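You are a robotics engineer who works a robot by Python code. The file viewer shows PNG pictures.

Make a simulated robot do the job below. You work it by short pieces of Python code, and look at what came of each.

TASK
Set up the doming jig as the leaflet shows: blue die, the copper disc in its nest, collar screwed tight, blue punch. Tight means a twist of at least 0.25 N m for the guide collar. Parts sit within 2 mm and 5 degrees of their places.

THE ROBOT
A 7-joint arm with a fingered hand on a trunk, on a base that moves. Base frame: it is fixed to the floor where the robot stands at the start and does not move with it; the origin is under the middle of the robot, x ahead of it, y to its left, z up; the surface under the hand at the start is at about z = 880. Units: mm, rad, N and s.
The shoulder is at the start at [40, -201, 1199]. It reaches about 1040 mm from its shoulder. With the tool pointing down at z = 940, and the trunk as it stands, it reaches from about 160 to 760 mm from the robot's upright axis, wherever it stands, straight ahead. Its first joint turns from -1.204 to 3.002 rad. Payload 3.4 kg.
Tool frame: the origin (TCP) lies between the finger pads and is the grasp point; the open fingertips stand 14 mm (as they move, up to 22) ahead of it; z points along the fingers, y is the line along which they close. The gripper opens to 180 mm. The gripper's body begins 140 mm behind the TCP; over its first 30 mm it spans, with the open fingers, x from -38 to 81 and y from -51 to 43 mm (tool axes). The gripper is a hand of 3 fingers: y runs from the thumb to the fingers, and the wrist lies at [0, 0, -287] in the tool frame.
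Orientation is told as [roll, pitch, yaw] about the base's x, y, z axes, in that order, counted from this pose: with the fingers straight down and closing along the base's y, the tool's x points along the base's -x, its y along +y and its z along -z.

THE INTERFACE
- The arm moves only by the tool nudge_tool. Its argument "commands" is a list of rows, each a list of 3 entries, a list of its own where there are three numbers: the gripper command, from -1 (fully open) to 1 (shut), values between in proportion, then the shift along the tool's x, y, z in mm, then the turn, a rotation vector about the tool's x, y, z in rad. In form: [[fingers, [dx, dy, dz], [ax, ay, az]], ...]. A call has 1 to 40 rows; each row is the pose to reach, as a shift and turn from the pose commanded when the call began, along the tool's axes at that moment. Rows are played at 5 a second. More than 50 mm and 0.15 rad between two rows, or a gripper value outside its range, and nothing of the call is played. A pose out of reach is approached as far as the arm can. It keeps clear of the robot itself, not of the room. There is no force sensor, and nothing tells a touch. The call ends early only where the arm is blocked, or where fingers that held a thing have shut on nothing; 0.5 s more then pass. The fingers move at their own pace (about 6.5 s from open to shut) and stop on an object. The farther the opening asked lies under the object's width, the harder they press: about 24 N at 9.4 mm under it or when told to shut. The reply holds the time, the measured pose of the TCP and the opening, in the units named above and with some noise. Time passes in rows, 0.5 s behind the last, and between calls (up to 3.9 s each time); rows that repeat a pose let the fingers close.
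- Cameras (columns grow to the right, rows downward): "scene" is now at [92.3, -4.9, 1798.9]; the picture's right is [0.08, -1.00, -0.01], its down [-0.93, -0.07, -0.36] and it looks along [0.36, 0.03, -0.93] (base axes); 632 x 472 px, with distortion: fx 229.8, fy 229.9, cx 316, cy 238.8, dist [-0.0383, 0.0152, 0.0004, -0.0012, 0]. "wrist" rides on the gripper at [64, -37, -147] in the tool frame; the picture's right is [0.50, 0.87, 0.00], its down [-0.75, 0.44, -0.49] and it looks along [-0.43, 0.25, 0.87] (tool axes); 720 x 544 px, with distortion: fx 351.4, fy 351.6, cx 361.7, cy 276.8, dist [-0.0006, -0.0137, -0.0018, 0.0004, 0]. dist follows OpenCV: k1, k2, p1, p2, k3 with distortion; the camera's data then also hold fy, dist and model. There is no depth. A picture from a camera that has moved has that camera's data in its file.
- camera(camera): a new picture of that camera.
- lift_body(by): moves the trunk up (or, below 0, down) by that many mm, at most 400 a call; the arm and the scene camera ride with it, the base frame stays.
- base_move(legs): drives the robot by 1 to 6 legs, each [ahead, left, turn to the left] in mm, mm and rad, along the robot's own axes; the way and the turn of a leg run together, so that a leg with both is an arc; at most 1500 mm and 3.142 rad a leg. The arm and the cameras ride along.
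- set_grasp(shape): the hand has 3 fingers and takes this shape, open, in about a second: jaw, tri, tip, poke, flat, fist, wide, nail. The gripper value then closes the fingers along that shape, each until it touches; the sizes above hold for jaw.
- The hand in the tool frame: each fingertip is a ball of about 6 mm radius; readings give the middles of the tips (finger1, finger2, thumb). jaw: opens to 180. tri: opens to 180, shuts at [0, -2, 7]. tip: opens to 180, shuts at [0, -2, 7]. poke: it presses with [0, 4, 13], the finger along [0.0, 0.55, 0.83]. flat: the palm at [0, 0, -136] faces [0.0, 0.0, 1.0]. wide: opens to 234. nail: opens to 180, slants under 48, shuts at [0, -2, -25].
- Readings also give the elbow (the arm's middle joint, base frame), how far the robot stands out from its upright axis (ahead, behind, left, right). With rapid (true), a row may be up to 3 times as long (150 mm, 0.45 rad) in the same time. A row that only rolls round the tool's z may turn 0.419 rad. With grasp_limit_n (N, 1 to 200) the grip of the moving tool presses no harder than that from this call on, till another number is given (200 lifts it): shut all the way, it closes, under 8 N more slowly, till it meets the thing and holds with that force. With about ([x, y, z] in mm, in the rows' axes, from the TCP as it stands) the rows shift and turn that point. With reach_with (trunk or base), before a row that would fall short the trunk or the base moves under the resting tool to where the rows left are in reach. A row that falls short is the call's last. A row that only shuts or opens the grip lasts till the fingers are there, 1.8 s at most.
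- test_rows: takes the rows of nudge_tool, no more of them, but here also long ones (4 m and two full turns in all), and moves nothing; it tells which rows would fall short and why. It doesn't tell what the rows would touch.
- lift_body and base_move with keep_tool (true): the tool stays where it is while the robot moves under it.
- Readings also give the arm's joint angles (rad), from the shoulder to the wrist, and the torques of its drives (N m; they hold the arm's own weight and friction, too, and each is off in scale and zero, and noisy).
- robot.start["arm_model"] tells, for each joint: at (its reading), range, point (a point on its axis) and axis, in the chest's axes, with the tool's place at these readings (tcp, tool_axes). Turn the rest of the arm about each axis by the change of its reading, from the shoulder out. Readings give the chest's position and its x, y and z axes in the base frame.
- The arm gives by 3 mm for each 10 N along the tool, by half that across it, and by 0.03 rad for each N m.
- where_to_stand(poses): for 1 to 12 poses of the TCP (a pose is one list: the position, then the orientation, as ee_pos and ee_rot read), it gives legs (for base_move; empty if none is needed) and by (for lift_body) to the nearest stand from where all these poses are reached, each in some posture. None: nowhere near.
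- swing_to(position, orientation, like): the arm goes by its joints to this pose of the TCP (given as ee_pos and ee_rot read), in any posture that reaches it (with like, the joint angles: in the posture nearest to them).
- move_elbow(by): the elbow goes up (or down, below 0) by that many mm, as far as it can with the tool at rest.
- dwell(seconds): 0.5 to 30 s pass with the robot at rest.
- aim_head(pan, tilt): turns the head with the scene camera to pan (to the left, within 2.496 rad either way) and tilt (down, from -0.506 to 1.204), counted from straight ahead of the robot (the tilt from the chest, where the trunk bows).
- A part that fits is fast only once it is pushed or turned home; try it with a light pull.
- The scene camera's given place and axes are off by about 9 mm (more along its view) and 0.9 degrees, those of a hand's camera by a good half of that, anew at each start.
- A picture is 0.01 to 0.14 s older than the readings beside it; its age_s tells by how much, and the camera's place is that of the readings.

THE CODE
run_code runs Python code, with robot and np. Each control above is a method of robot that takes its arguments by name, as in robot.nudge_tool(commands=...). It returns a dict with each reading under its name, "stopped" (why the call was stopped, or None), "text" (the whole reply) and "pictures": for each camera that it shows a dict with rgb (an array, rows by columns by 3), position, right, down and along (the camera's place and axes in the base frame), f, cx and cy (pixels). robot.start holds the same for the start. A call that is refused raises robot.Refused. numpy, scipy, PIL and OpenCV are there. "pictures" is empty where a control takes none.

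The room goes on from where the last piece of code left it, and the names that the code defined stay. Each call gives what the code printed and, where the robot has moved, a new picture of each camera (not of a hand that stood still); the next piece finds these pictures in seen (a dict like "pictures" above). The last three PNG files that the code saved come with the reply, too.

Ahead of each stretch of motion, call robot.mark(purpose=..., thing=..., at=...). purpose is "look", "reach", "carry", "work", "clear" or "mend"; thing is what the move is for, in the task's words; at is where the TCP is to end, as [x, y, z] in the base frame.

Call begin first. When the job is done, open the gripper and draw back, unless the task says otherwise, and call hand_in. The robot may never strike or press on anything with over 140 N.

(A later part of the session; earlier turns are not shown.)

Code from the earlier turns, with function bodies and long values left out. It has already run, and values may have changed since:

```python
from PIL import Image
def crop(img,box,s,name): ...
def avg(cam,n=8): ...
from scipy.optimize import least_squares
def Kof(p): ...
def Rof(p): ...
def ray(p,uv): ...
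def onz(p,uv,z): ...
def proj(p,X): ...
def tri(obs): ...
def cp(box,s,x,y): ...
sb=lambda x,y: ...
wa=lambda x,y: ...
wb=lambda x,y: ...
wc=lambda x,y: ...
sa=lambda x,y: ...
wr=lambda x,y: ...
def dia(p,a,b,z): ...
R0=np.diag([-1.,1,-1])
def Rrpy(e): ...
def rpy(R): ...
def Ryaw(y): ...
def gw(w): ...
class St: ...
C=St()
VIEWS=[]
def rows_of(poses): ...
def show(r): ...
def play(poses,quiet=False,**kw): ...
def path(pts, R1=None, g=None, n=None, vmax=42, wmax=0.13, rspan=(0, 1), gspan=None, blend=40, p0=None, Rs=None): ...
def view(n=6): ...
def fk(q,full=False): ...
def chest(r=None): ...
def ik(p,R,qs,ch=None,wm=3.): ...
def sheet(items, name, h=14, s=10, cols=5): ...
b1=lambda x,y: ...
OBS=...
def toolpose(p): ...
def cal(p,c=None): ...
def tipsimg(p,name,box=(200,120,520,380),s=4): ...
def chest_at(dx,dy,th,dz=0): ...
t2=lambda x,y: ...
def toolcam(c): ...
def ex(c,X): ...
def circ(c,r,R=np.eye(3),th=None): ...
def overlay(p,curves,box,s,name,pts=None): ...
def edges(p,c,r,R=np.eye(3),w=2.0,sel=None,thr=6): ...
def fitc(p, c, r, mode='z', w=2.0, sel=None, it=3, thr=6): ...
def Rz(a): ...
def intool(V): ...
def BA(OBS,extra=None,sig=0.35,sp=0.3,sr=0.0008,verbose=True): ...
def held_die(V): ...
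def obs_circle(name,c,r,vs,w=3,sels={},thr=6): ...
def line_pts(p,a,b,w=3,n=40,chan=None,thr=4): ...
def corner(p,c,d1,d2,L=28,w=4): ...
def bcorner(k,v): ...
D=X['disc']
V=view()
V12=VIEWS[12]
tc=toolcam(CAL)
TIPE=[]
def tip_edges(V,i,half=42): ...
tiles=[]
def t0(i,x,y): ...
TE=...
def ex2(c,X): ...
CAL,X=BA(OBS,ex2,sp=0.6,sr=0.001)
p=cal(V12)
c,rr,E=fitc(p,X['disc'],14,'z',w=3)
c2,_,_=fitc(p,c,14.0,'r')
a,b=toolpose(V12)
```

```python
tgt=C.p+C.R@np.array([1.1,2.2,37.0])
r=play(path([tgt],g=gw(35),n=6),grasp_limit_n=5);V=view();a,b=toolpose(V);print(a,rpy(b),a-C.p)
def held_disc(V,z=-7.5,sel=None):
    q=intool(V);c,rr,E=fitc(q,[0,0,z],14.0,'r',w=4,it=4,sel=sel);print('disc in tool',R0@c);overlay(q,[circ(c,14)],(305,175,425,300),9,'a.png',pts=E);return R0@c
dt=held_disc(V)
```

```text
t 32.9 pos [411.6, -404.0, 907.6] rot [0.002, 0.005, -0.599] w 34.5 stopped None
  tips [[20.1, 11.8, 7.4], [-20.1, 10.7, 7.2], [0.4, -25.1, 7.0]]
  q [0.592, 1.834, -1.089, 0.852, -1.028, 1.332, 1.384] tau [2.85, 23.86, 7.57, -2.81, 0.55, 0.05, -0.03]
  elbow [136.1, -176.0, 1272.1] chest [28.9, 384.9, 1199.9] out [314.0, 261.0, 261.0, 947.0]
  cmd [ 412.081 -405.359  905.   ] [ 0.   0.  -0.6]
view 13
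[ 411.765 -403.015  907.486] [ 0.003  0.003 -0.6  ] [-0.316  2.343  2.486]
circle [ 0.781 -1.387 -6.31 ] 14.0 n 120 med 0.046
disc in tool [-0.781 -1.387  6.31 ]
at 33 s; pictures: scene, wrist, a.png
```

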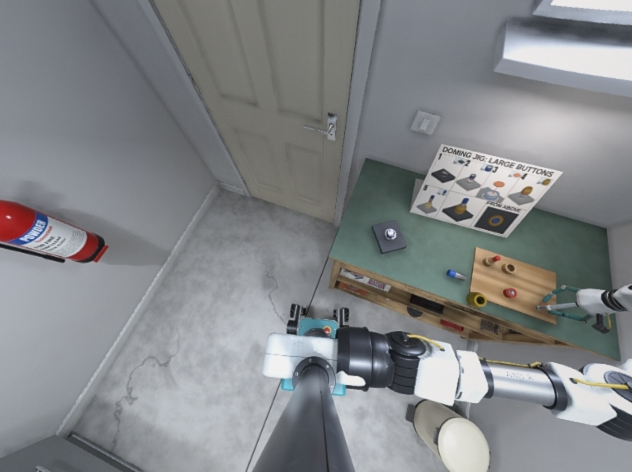

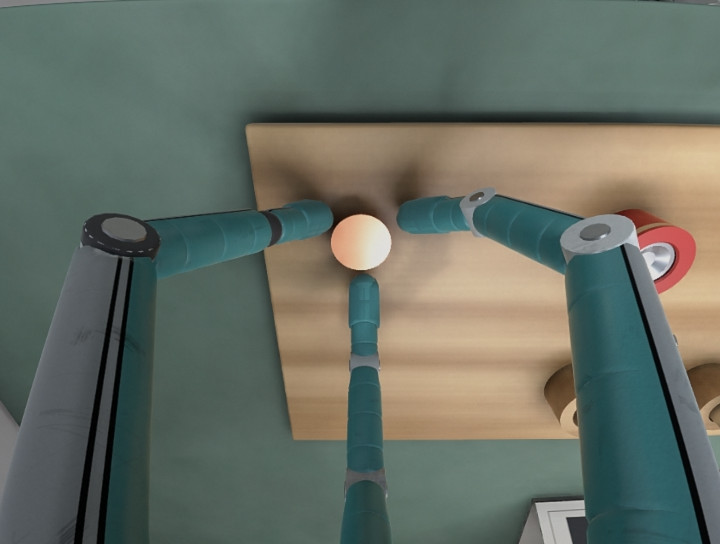

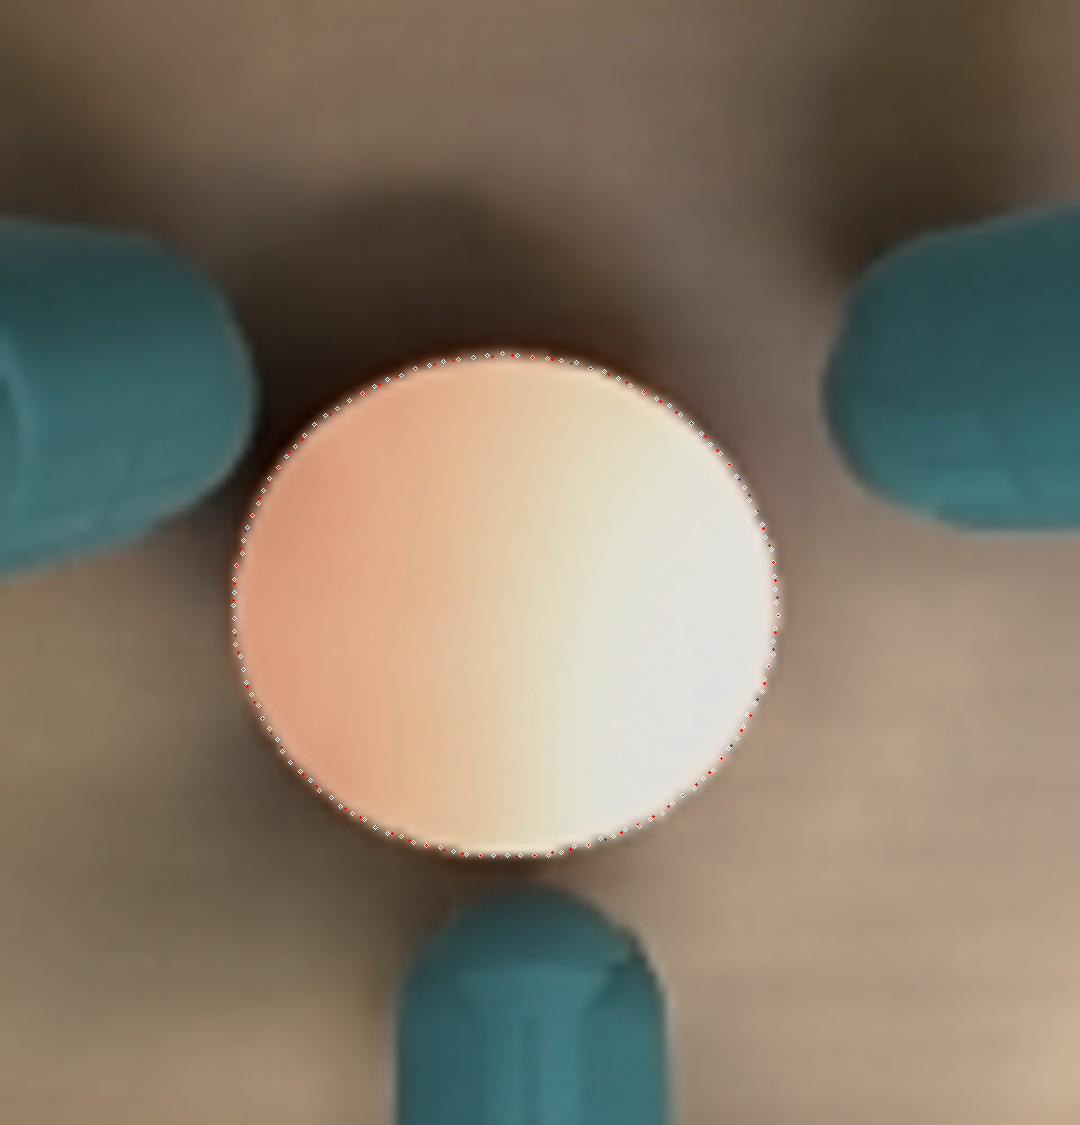

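```python
tgt=C.p+C.R@np.array([-0.7,-0.6,-0.8])
r=play([(tgt,C.R,C.g),(tgt,C.R,gw(20)),(tgt,C.R,gw(20))],grasp_limit_n=5);V=view();a,b=toolpose(V);print(a,rpy(b),a-C.p)
dt=held_disc(V);print(r['text'])
```

```text
t 34.8 pos [411.0, -405.5, 907.5] rot [0.002, 0.005, -0.599] w 19.8 stopped stopped in row 3: the held thing left the tool; the commanded pose is now the measured one
  tips [[14.7, 9.5, 7.2], [-16.4, 8.6, 8.1], [-0.1, -16.5, 8.5]]
  q [0.592, 1.833, -1.089, 0.845, -1.028, 1.333, 1.379] tau [3.38, 24.64, 7.28, -3.35, 0.61, -0.02, -0.01]
  elbow [136.1, -176.0, 1272.1] chest [28.9, 384.9, 1199.8] out [310.0, 261.0, 261.0, 948.0]
  cmd [ 412.32  -406.249  905.8  ] [ 0.   0.  -0.6]
!!! time: 34.8
ee_pos: [411.0, -405.5, 907.5]
ee_rot: [0.002, 0.005, -0.599]
width: 19.8
shape: jaw
fingertips: [[14.7, 9.5, 7.2], [-16.4, 8.6, 8.1], [-0.1, -16.5, 8.5]]
joint angles: [0.592, 1.833, -1.089, 0.845, -1.028, 1.333, 1.379]
joint torques: [3.38, 24.64, 7.28, -3.35, 0.61, -0.02, -0.01]
elbow: [136.1, -176.0, 1272.1]
joints allow a turn about the tool's z of: [1.745, -4.363]
trunk travel left (down, up): [-306.0, 236.0]
robot x, y, heading: [6.8, 390.7, 0.2]
stands out: [310.0, 261.0, 261.0, 948.0]
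chest position: [28.9, 384.9, 1199.8]
chest axes: [[0.9783, 0.1956, -0.068], [-0.1955, 0.9807, 0.0076], [0.0681, 0.0059, 0.9977]]
head pan, tilt: [0.08, 1.201]
stopped in row 3: the held thing left the tool; the commanded pose is now the measured one
view 14
[ 410.322 -405.249  908.434] [-0.     0.002 -0.602] [-1.998  1.     2.634]
circle [ 0.316  0.294 -8.185] 14.0 n 23 med 0.262
disc in tool [-0.316  0.294  8.185]
time: 34.8
ee_pos: [411.0, -405.5, 907.5]
ee_rot: [0.002, 0.005, -0.599]
width: 19.8
shape: jaw
fingertips: [[14.7, 9.5, 7.2], [-16.4, 8.6, 8.1], [-0.1, -16.5, 8.5]]
joint angles: [0.592, 1.833, -1.089, 0.845, -1.028, 1.333, 1.379]
joint torques: [3.38, 24.64, 7.28, -3.35, 0.61, -0.02, -0.01]
elbow: [136.1, -176.0, 1272.1]
joints allow a turn about the tool's z of: [1.745, -4.363]
trunk travel left (down, up): [-306.0, 236.0]
robot x, y, heading: [6.8, 390.7, 0.2]
stands out: [310.0, 261.0, 261.0, 948.0]
chest position: [28.9, 384.9, 1199.8]
chest axes: [[0.9783, 0.1956, -0.068], [-0.1955, 0.9807, 0.0076], [0.0681, 0.0059, 0.9977]]
head pan, tilt: [0.08, 1.201]
stopped in row 3: the held thing left the tool; the commanded pose is now the measured one
at 35 s; pictures: scene, wrist, a.png
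```

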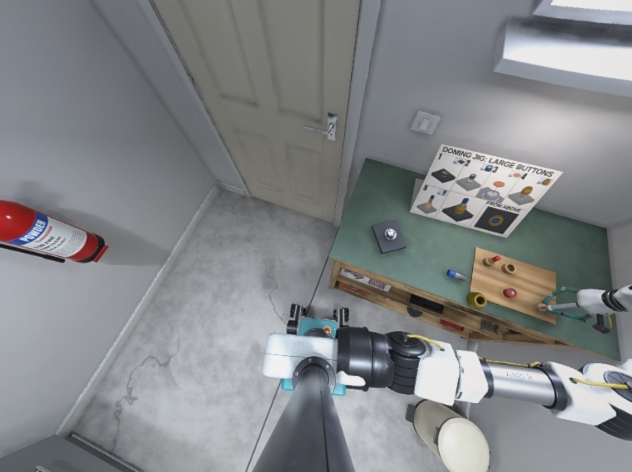

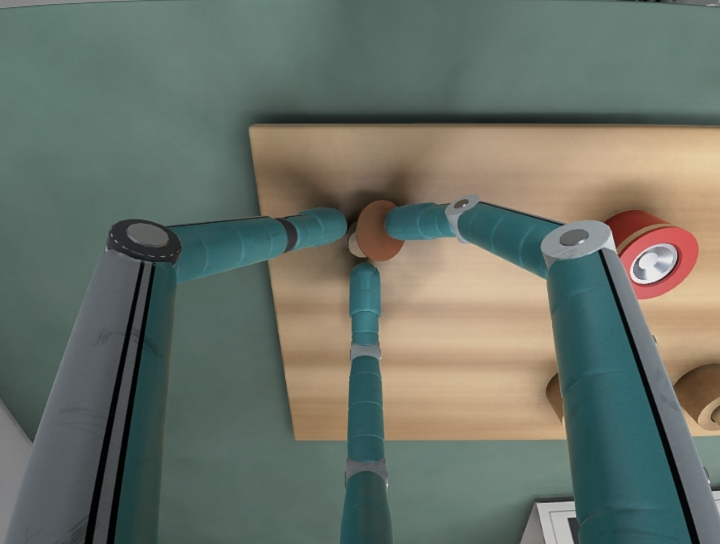

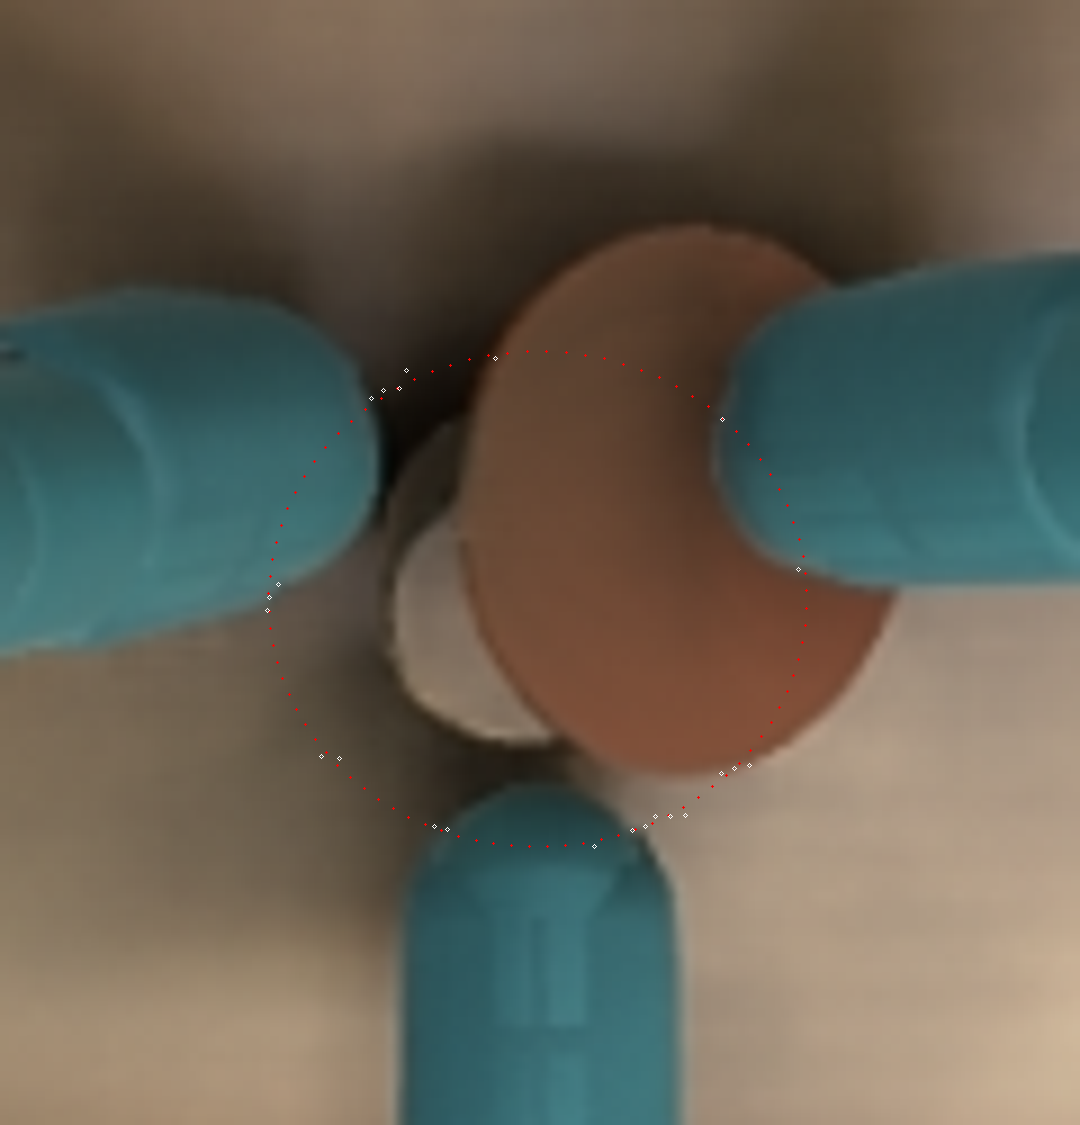

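```python
V14=view();p=cal(V14)
def fit3(p,c,n,r,sel=None,w=2,it=3,E0=None,thr=4):
    c=np.array(c,float);n=np.array(n,float)/np.linalg.norm(n)
    def fr(n):
        e=np.cross(n,[0.3,1,0.1]);e/=np.linalg.norm(e);return np.c_[e,np.cross(n,e),n]
    for k in range(it):
        E=E0 if (k==0 and E0 is not None) else edges(p,c,r,fr(n),w=w,sel=sel,thr=thr);rs=[ray(p,e) for e in E];o=rs[0][0];D=np.array([d for _,d in rs]);F=fr(n)
        def un(x):
            m=F@np.r_[x[3:5],1];return x[:3],m/np.linalg.norm(m)
        def f(x):
            cc,m=un(x);Q=o+D*(((cc-o)@m)/(D@m))[:,None];return np.linalg.norm(Q-cc,axis=1)-r
        s=least_squares(f,np.r_[c,0,0],loss='soft_l1',f_scale=0.1);c,n=un(s.x)
    print('c',c,'n',n,'tilt',np.degrees(np.arccos(abs(n[2]))).round(1),'N',len(E),'med',np.median(abs(s.fun)).round(3));return c,fr(n),E
e9=lambda x,y:cp((305,175),9,x,y)
E0=np.array([e9(*q) for q in[(830,285),(760,238),(690,224),(600,250),(520,322),(475,420),(464,520),(485,630),(550,722),(620,765),(690,774),(780,745),(850,680),(893,600)]])
a,b=toolpose(V14);dn=b@np.array([0.8,0.6,0])
cL,FL,E=fit3(p,np.array([411.5,-404.5,897])+9*dn,dn*0.64+[0,0,.77],14,sel=lambda a:not(a[0]>393 and 205<a[1]<241),E0=E0,w=1.5)
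rim=circ(cL,14,FL);print('low',rim[rim[:,2].argmin()],'high',rim[rim[:,2].argmax()])
cpg,rpg,_=fitc(p,[411.3,-404.5,900],7,'z',sel=lambda a:a[0]<364 and a[1]>232 and not(a[0]>355 and a[1]<253))
for t in V14['tips']:
    w=a+b@t;print('tip',w,'above disc plane',(w-cL)@FL[:,2])
overlay(p,[rim,circ(cpg,rpg),circ(cpg-[0,0,12],rpg)],(305,175,425,300),9,'a.png',pts=E)
im=VIEWS[14]['rgb'].astype(float);crop((255*(im/255)**0.6),(250,180,490,300),6,'b.png')
```

```text
view 15
c [ 405.879 -396.71   899.712] n [-0.235  0.526  0.817] tilt 35.2 N 92 med 0.051
low [ 401.031 -386.346  891.646] high [ 410.728 -407.075  907.779]
circle [ 411.406 -405.872  900.   ] 7.12 n 49 med 0.069
tip [ 403.566 -389.087  901.267] above disc plane 5.825609688634757
tip [ 428.691 -407.434  900.291] above disc plane -10.52178561849014
tip [ 401.045 -418.897  899.938] above disc plane -10.359973272546013
at 35 s; pictures: a.png, b.png
```

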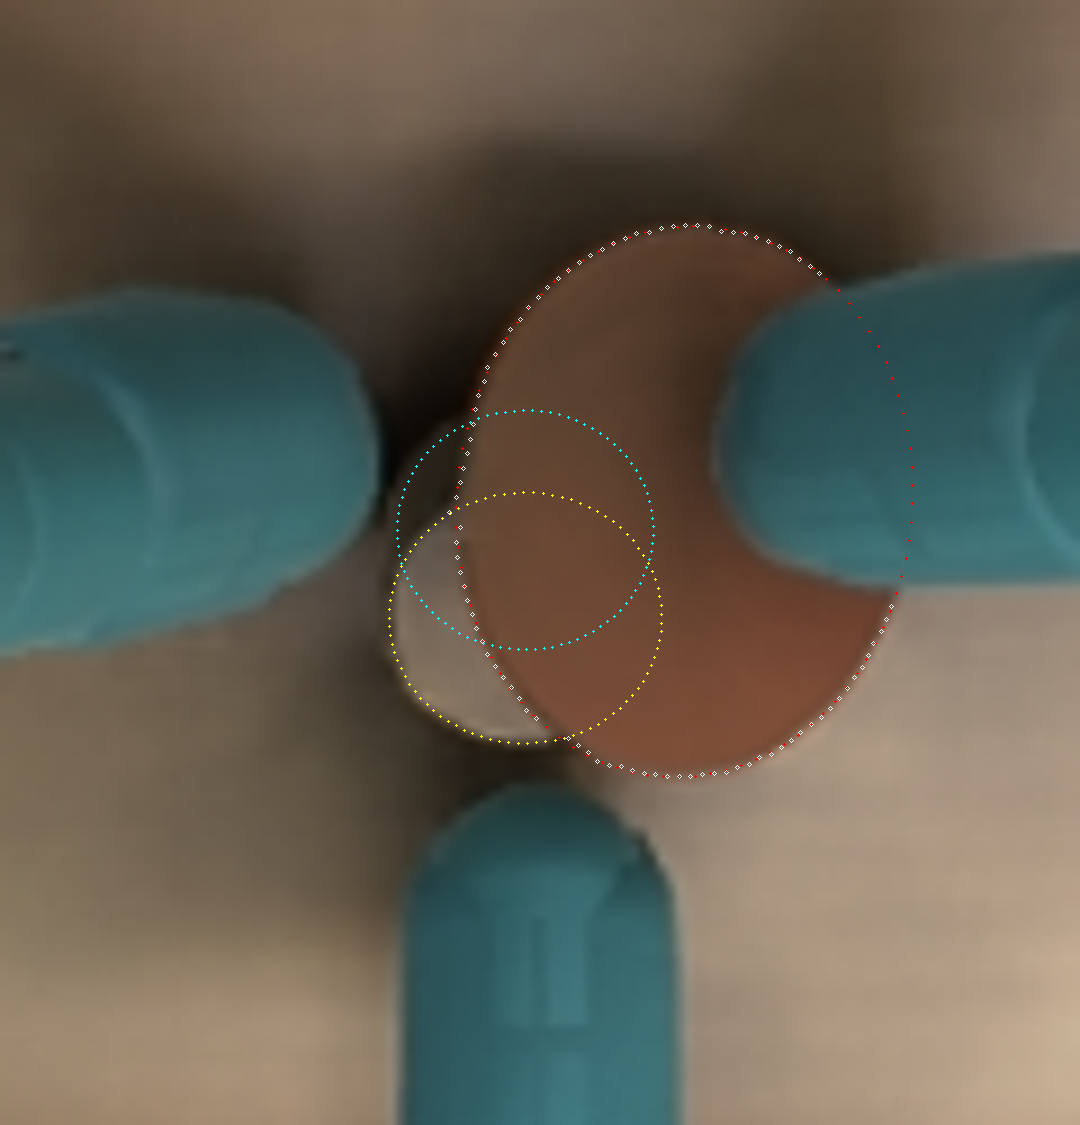

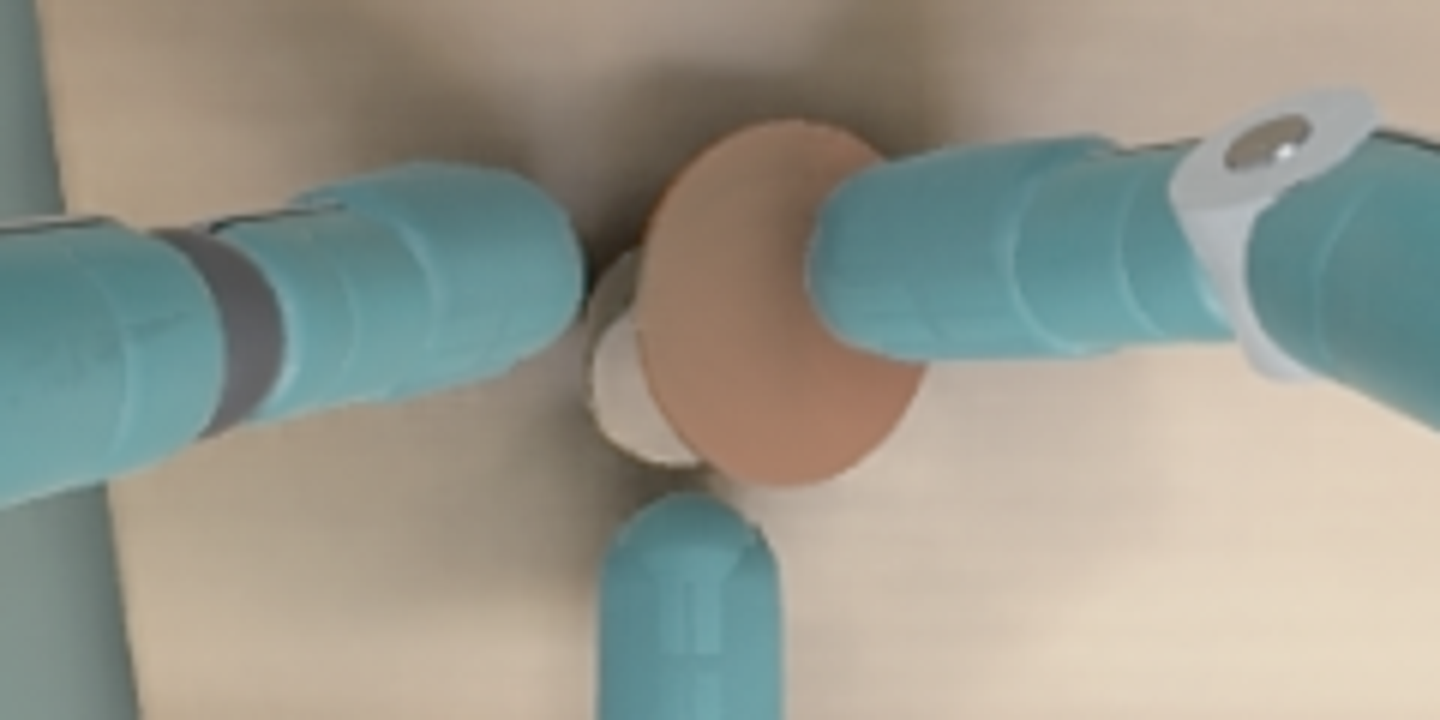

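```python
C.p=np.array([411.0,-405.0,908.1]);C.R=Rrpy([0.002,0.004,-0.6])
robot.mark(purpose='mend',thing='copper disc',at=[411,-405,940])
r=play(path([[411,-405,940]],Ryaw(-0.6),n=4))
r=robot.set_grasp(shape='nail');C.last=r;show(r);C.g=-1
r=play(path([[411,-405,915]],g=gw(38),n=6)+[(np.array([411,-405,915.]),C.R,gw(38))]*3) if False else None
V=view()
```

```text
t 36.3 pos [410.2, -403.4, 938.5] rot [0.002, 0.005, -0.599] w 18.8 stopped None
  tips [[13.8, 8.9, 7.7], [-14.5, 7.6, 7.0], [-0.1, -16.5, 8.5]]
  q [0.572, 1.864, -1.023, 0.846, -1.045, 1.389, 1.384] tau [3.35, 24.8, 6.81, -2.99, 0.69, 0.09, -0.09]
  elbow [131.5, -172.9, 1281.2] chest [28.9, 384.9, 1199.8] out [309.0, 261.0, 261.0, 946.0]
  cmd [ 411. -405.  940.] [ 0.   0.  -0.6]
t 37.2 pos [410.1, -403.5, 938.7] rot [0.002, 0.005, -0.599] w 178.1 stopped None
  tips [[81.4, 47.1, 8.2], [-79.1, 44.6, 8.6], [0.3, -94.2, 8.4]]
  q [0.572, 1.864, -1.023, 0.846, -1.045, 1.389, 1.384] tau [2.79, 24.7, 6.87, -2.77, 0.63, 0.02, 0.06]
  elbow [131.5, -172.9, 1281.2] chest [28.9, 384.9, 1199.8] out [339.0, 261.0, 261.0, 946.0]
view 16
at 37 s; pictures: scene, wrist
```

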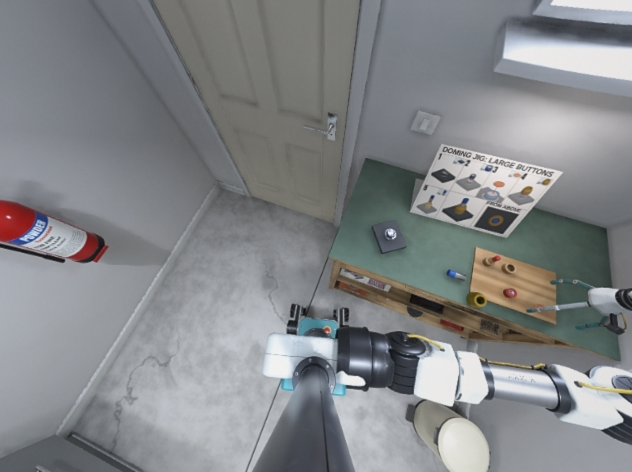

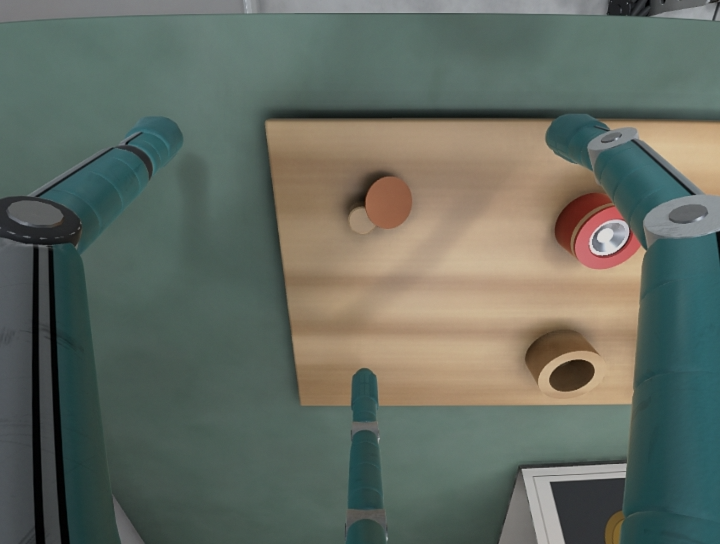

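```python
V16=view();p=cal(V16)
E0=np.array([(365.5,208),(370,188),(390,175.5),(408,184),(412,200),(404,221),(387,228.5),(372,223)],float)
cL,FL,E=fit3(p,[402,-390,895],[-.23,.45,.85],14,E0=E0,w=2,it=4)
rim=circ(cL,14,FL);print('low',rim[rim[:,2].argmin()],'high',rim[rim[:,2].argmax()])
cpg,rpg,_=fitc(p,[411.3,-404.5,900],7,'z',w=3,sel=lambda a:a[1]>214 and (a[0]<362 or a[1]>227))
overlay(p,[rim,circ(cpg,rpg)],(325,155,435,255),9,'b.png')
a,b=toolpose(V16);print(a,a-C.p)
tgt=np.array([408,-401,925.])
ps=path([tgt],g=gw(24),n=20)+[(tgt,C.R,gw(24))]*6
r=play(ps);V=view();a,b=toolpose(V);print(a,a-C.p)
tipsimg(V,'a.png',box=(265,160,465,360),s=6)
S=avg('scene');crop(S['rgb'],(520,265,632,345),10,'c.png')
```

```text
view 17
c [ 404.631 -390.305  897.293] n [-0.151  0.364  0.919] tilt 23.2 N 120 med 0.061
low [ 399.967 -378.312  891.776] high [ 409.296 -402.297  902.809]
circle [ 412.728 -405.554  900.   ] 7.14 n 58 med 0.147
[ 411.099 -404.517  939.867] [ 0.099  0.483 -0.133]
t 44.7 pos [406.5, -400.6, 924.8] rot [0.002, 0.005, -0.599] w 23.6 stopped None
  tips [[15.6, 8.9, -24.5], [-16.4, 9.0, -24.8], [0.5, -18.5, -24.8]]
  q [0.592, 1.871, -1.08, 0.883, -1.023, 1.346, 1.395] tau [2.91, 24.07, 7.09, -2.62, 0.62, 0.03, 0.02]
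  elbow [126.2, -174.2, 1278.3] chest [28.9, 384.9, 1199.8] out [328.0, 261.0, 261.0, 943.0]
  cmd [ 408. -401.  925.] [ 0.   0.  -0.6]
view 18
[ 405.844 -400.803  924.335] [-2.156  0.197 -0.665]
at 45 s; pictures: scene, wrist, b.png, a.png, c.png
```

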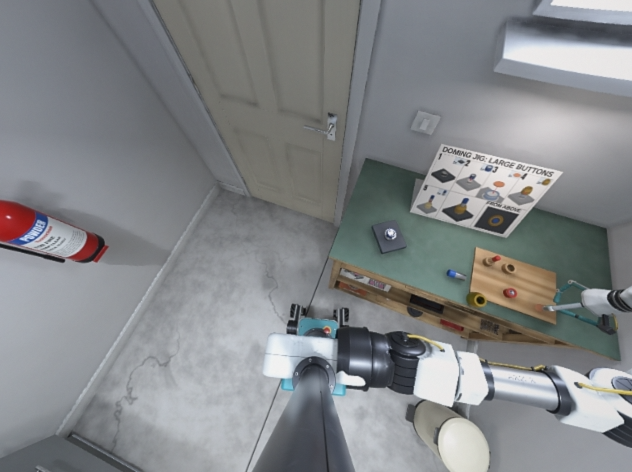

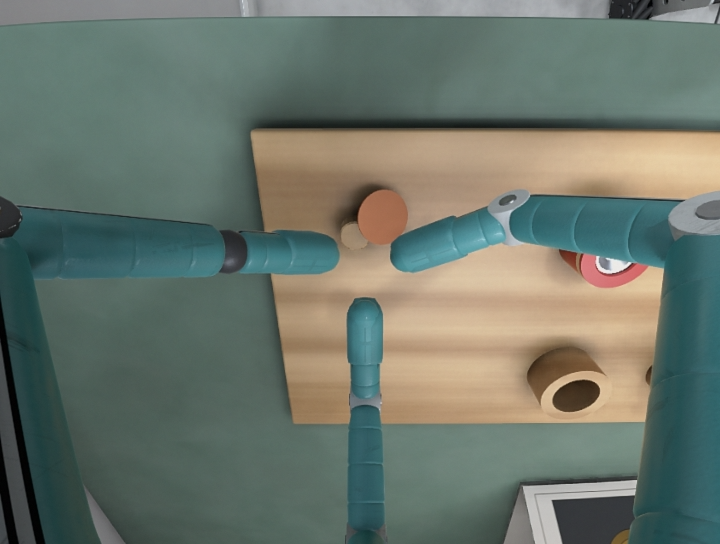

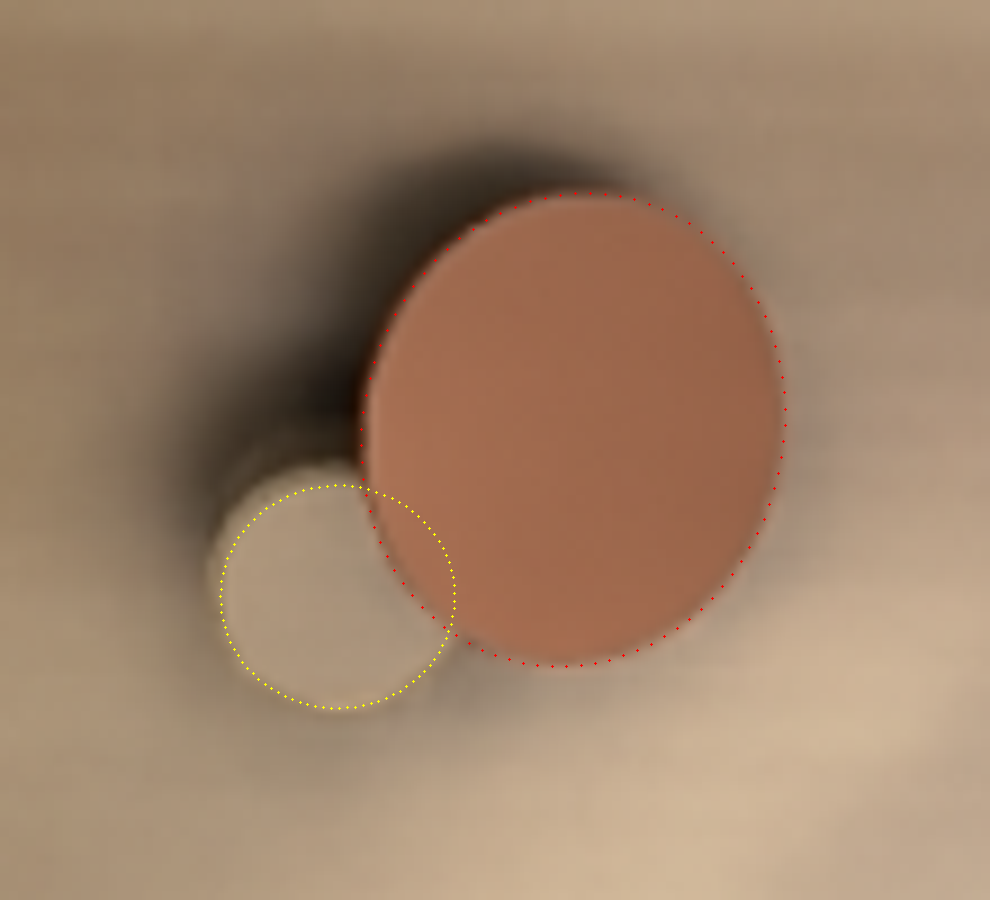

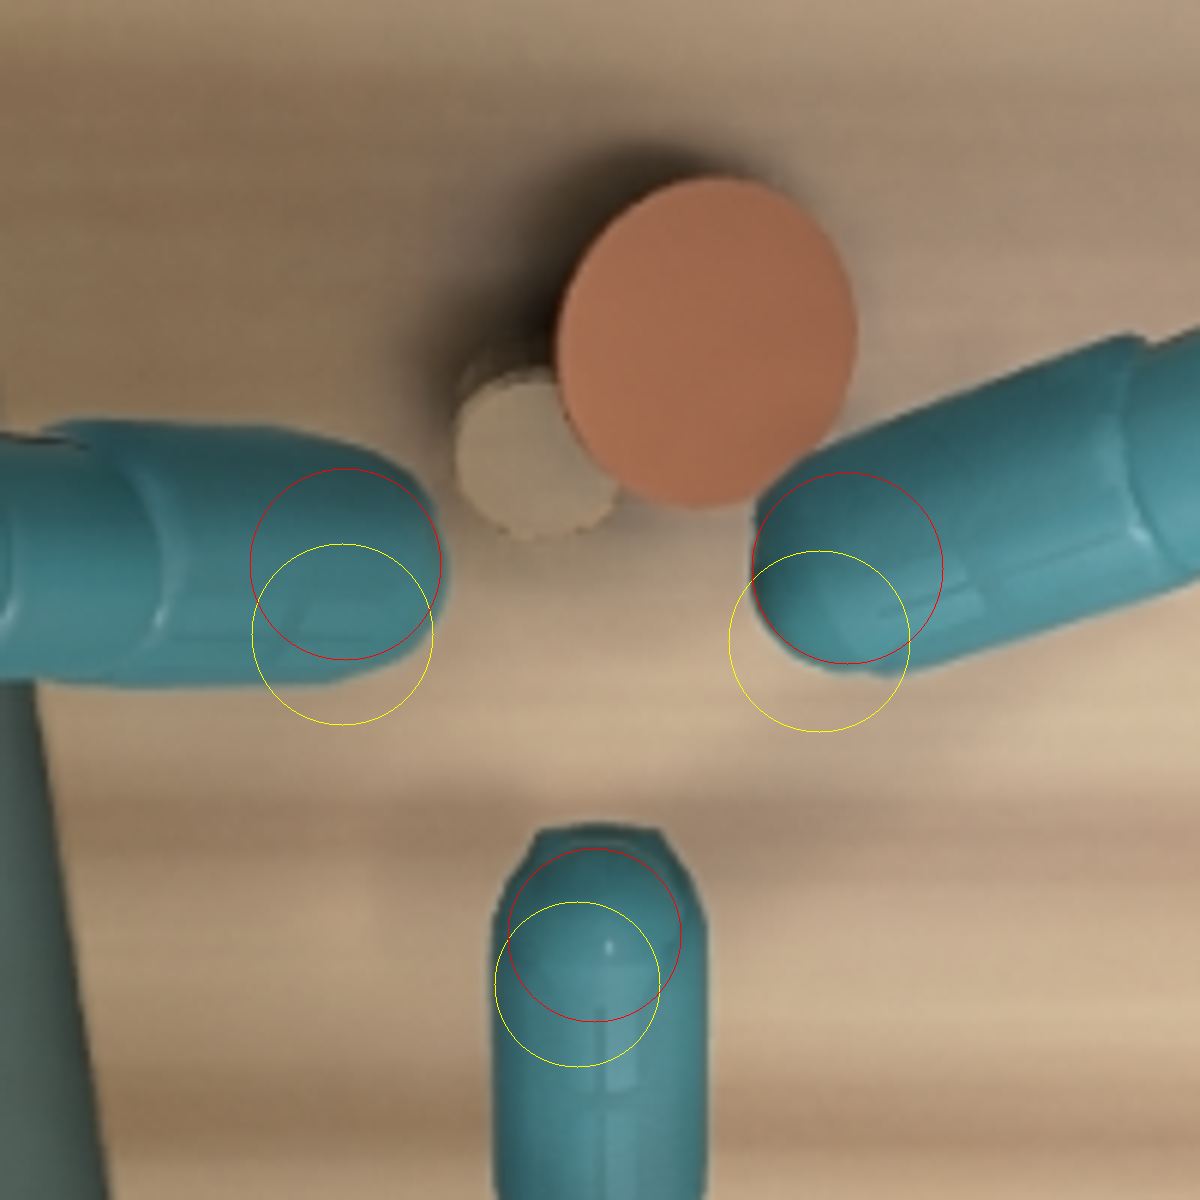

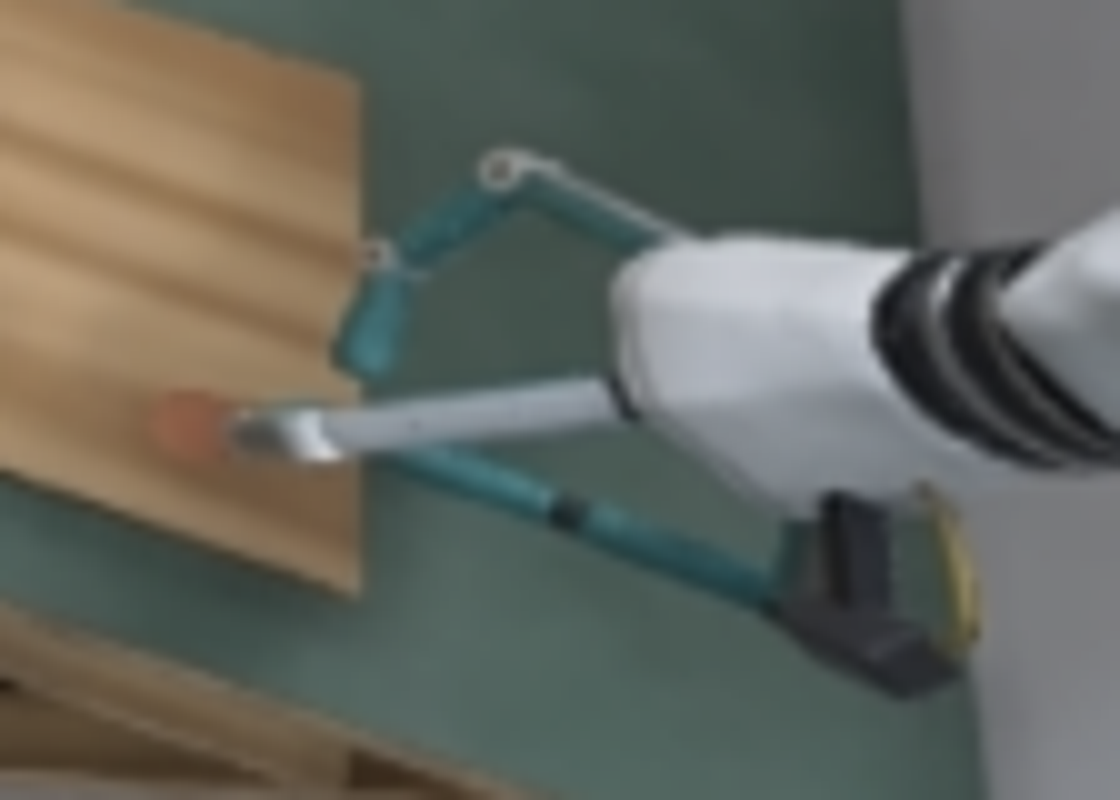

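```python
V18=VIEWS[18];tc=toolcam(CAL);n6=lambda x,y:cp((265,160),6,x,y)
obs=[(1,n6(538,832)),(1,n6(660,830)),(0,n6(757,497)),(2,n6(436,505))]
def nailpt(t,x,s):
    u=-t[:2]/np.linalg.norm(t[:2]);return t+np.r_[u*x[0]+s*x[1]*np.array([-u[1],u[0]]),x[2]]
def f(x): return np.concatenate([min([proj(tc,nailpt(V18['tips'][i],x,s))[0]-uv for s in(-1,1)],key=np.linalg.norm) for i,uv in obs])
s=least_squares(f,[4,4,6]);print('nail corner: inward, lateral, down',s.x,s.fun);NAIL=s.x
p=cal(V18)
E0=np.array([n6(*q) for q in[(558,340),(600,235),(720,177),(820,220),(857,330),(830,440),(700,508),(600,465)]],float)
cL,FL,E=fit3(p,cL,FL[:,2],14,E0=E0,w=1.5,it=4,sel=lambda a:not(a[0]>389 and a[1]>231))
rim=circ(cL,14,FL);print('low',rim[rim[:,2].argmin()],'high',rim[rim[:,2].argmax()])
cpg,rpg,_=fitc(p,onz(p,n6(542,458),900),7.5,'z',w=1.5,sel=lambda a:(a[0]<356 or a[1]>243),thr=3)
overlay(p,[rim,circ(cpg,rpg)],(325,170,435,270),9,'b.png')
a,b=toolpose(V18);print('peg',b.T@(cpg-a),'disc',b.T@(cL-a))
im=V18['rgb'].astype(float);crop((255*(im/255)**0.7),(340,288,390,338),20,'a.png')
```

```text
nail corner: inward, lateral, down [3.912 4.073 6.908] [-0.098  0.076 -1.24   0.666 -0.574  0.618  0.488 -1.287]
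c [ 402.305 -390.606  895.633] n [-0.17   0.369  0.914] tilt 23.9 N 106 med 0.055
low [ 396.88  -379.018  889.951] high [ 407.73  -402.194  901.315]
circle [ 408.98  -405.504  900.   ] 7.73 n 78 med 0.116
peg [-5.283 -2.139 24.324] disc [ 8.629  6.386 28.725]
at 45 s; pictures: b.png, a.png
```

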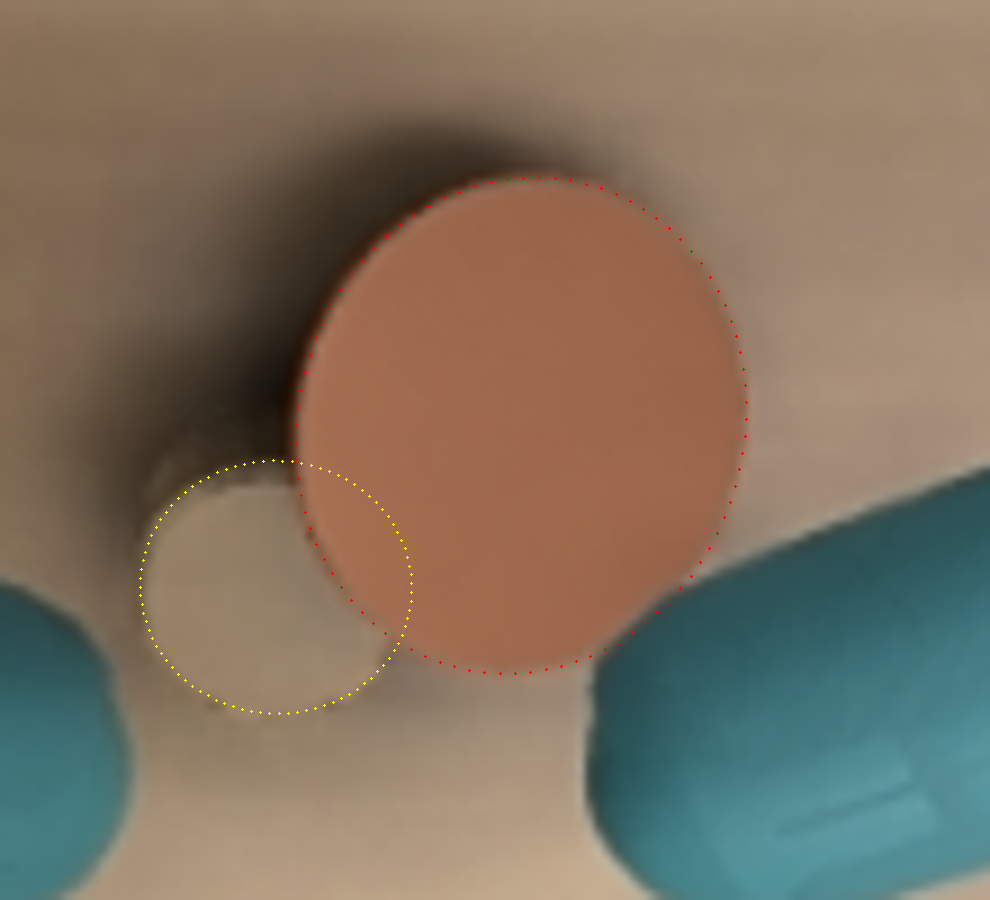

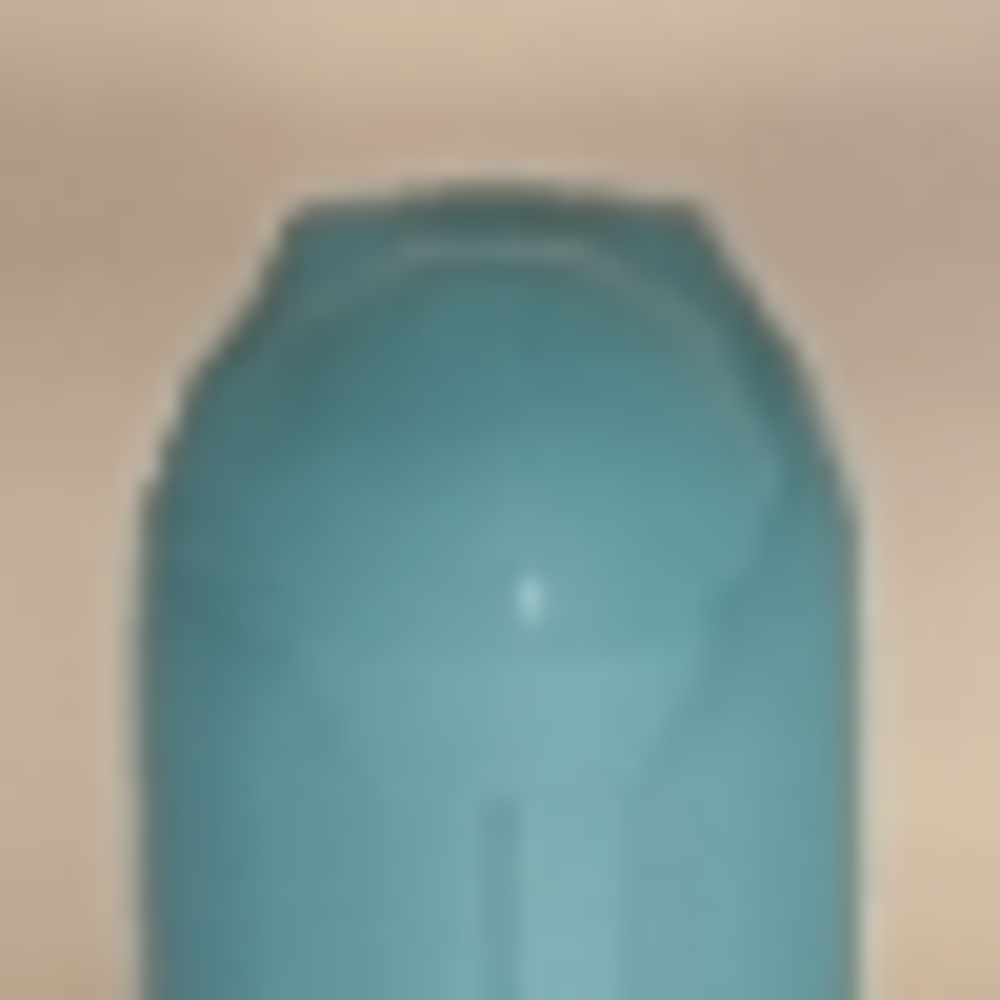

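```python
robot.mark(purpose='mend',thing='copper disc',at=[401,-383,875])
s0=C.p+C.R@np.array([4.8,4.3,48.7]);dr=C.R@np.array([0.866,0.5,0])
ps=path([s0+[0,0,22],s0],n=8)+[(s0+dr*d,C.R,C.g) for d in(2,4.5,7,9.5,11.5,12.5)]+[(s0+dr*12.5,C.R,gw(39))]
r=play(ps);V=view();a,b=toolpose(V);print(a,a-C.p)
crop(V['rgb'],(265,170,465,350),6,'a.png')
```

```text
t 48.2 pos [400.4, -383.4, 875.6] rot [0.002, 0.005, -0.599] w 39.4 stopped None
  tips [[22.9, 12.5, -25.2], [-23.1, 13.2, -24.6], [0.4, -25.8, -25.2]]
  q [0.618, 1.878, -1.225, 1.0, -0.965, 1.204, 1.429] tau [2.86, 23.68, 7.84, -3.62, 0.51, 0.07, 0.02]
  elbow [123.5, -171.5, 1278.6] chest [28.8, 384.9, 1199.8] out [329.0, 261.0, 261.0, 930.0]
  cmd [ 401.061 -383.47   876.3  ] [ 0.   0.  -0.6]
view 19
[ 400.566 -381.943  877.745] [-0.495  1.527  1.445]
at 48 s; pictures: scene, wrist, a.png
```

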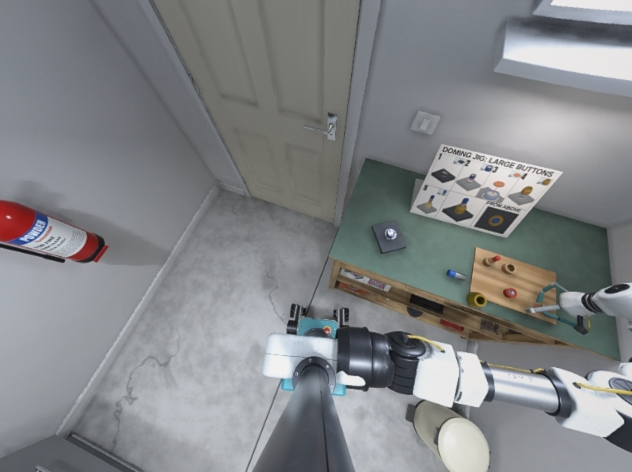

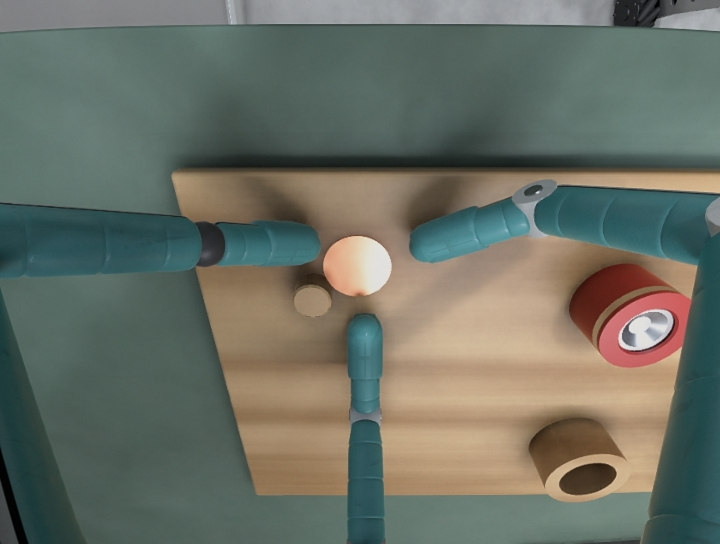

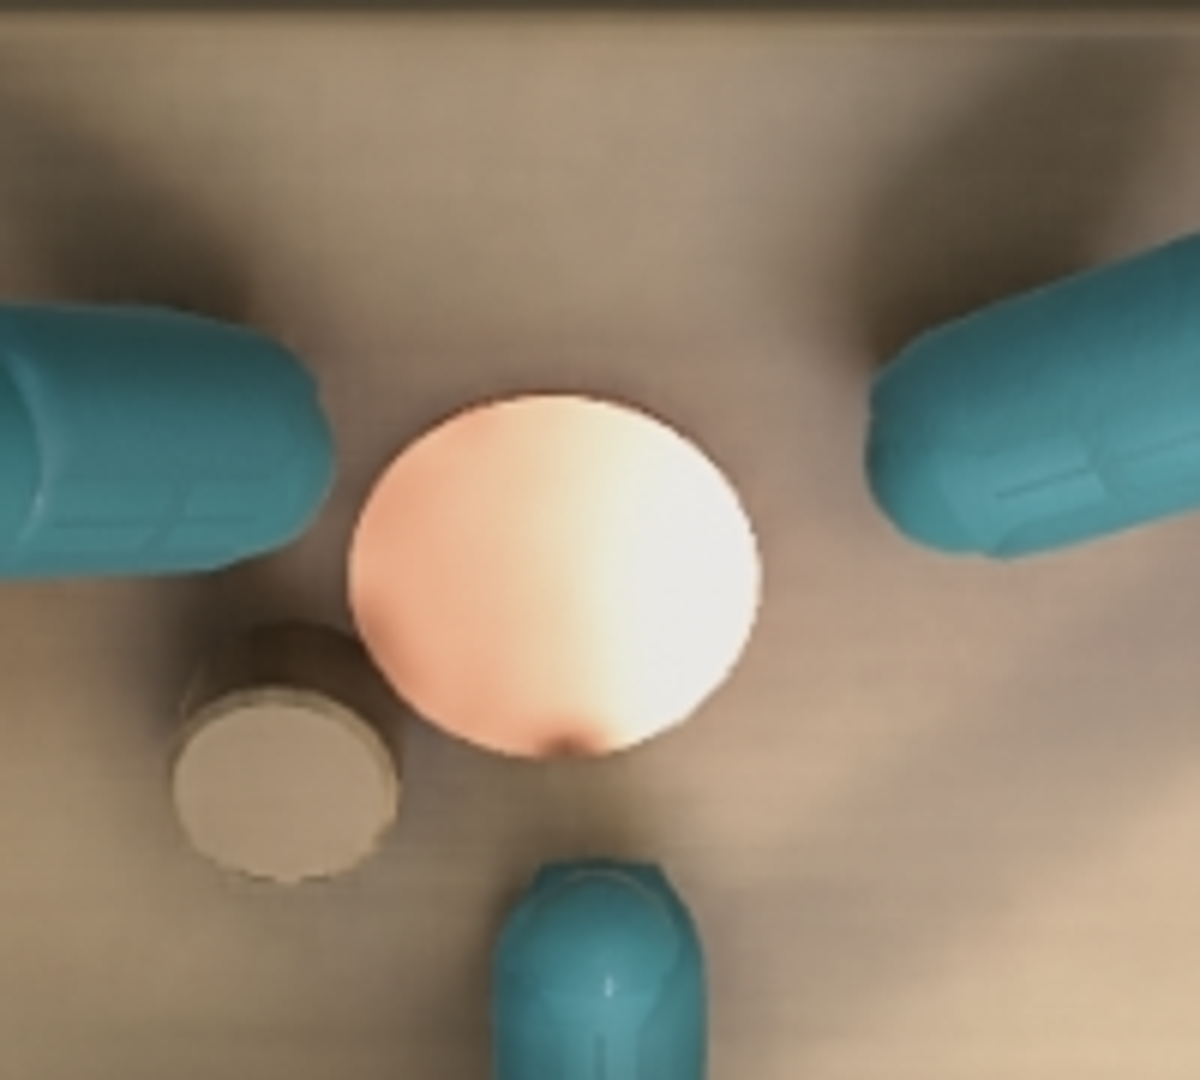

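```python
def held_disc(V,c0,sel=None,w=3):
    q=intool(V);c,rr,E=fitc(q,R0@np.array(c0,float),14.0,'r',w=w,it=4,sel=sel);print('disc in tool',R0@c);overlay(q,[circ(c,14)],(295,205,435,345),8,'a.png',pts=E);return R0@c
c0=R0@onz(intool(V),cp((265,170),6,555,576),13);dt=held_disc(V,c0)
robot.mark(purpose='reach',thing='copper disc',at=[402,-386,869])
gap=dt[2]+1-(-25+7.0);print('nails above board',gap)
tgt=C.p+C.R@np.array([dt[0],dt[1],gap+1.8])
r=play(path([tgt+[0,0,3.5],tgt],n=5));V=view();a,b=toolpose(V);print(a,a-C.p)
dt=held_disc(V,[0,0,-19])
```

```text
circle [ 2.492 -2.094 15.357] 14.0 n 117 med 0.043
disc in tool [ -2.492  -2.094 -15.357]
nails above board 3.642728368227317
t 49.3 pos [400.6, -385.9, 871.4] rot [0.002, 0.005, -0.599] w 39.4 stopped None
  tips [[22.9, 12.5, -25.2], [-23.1, 13.2, -24.6], [0.4, -25.8, -25.2]]
  q [0.614, 1.864, -1.227, 0.976, -0.962, 1.206, 1.417] tau [2.32, 22.53, 6.8, -3.96, 0.64, -0.13, -0.11]
  elbow [124.6, -175.1, 1274.3] chest [28.8, 385.0, 1199.9] out [329.0, 261.0, 261.0, 933.0]
  cmd [ 401.935 -386.605  870.857] [ 0.   0.  -0.6]
view 20
[ 400.95  -386.294  871.739] [-0.985  0.312  0.881]
circle [-0.255  0.451 19.274] 14.0 n 120 med 0.04
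disc in tool [  0.255   0.451 -19.274]
at 49 s; pictures: scene, wrist, a.png
```

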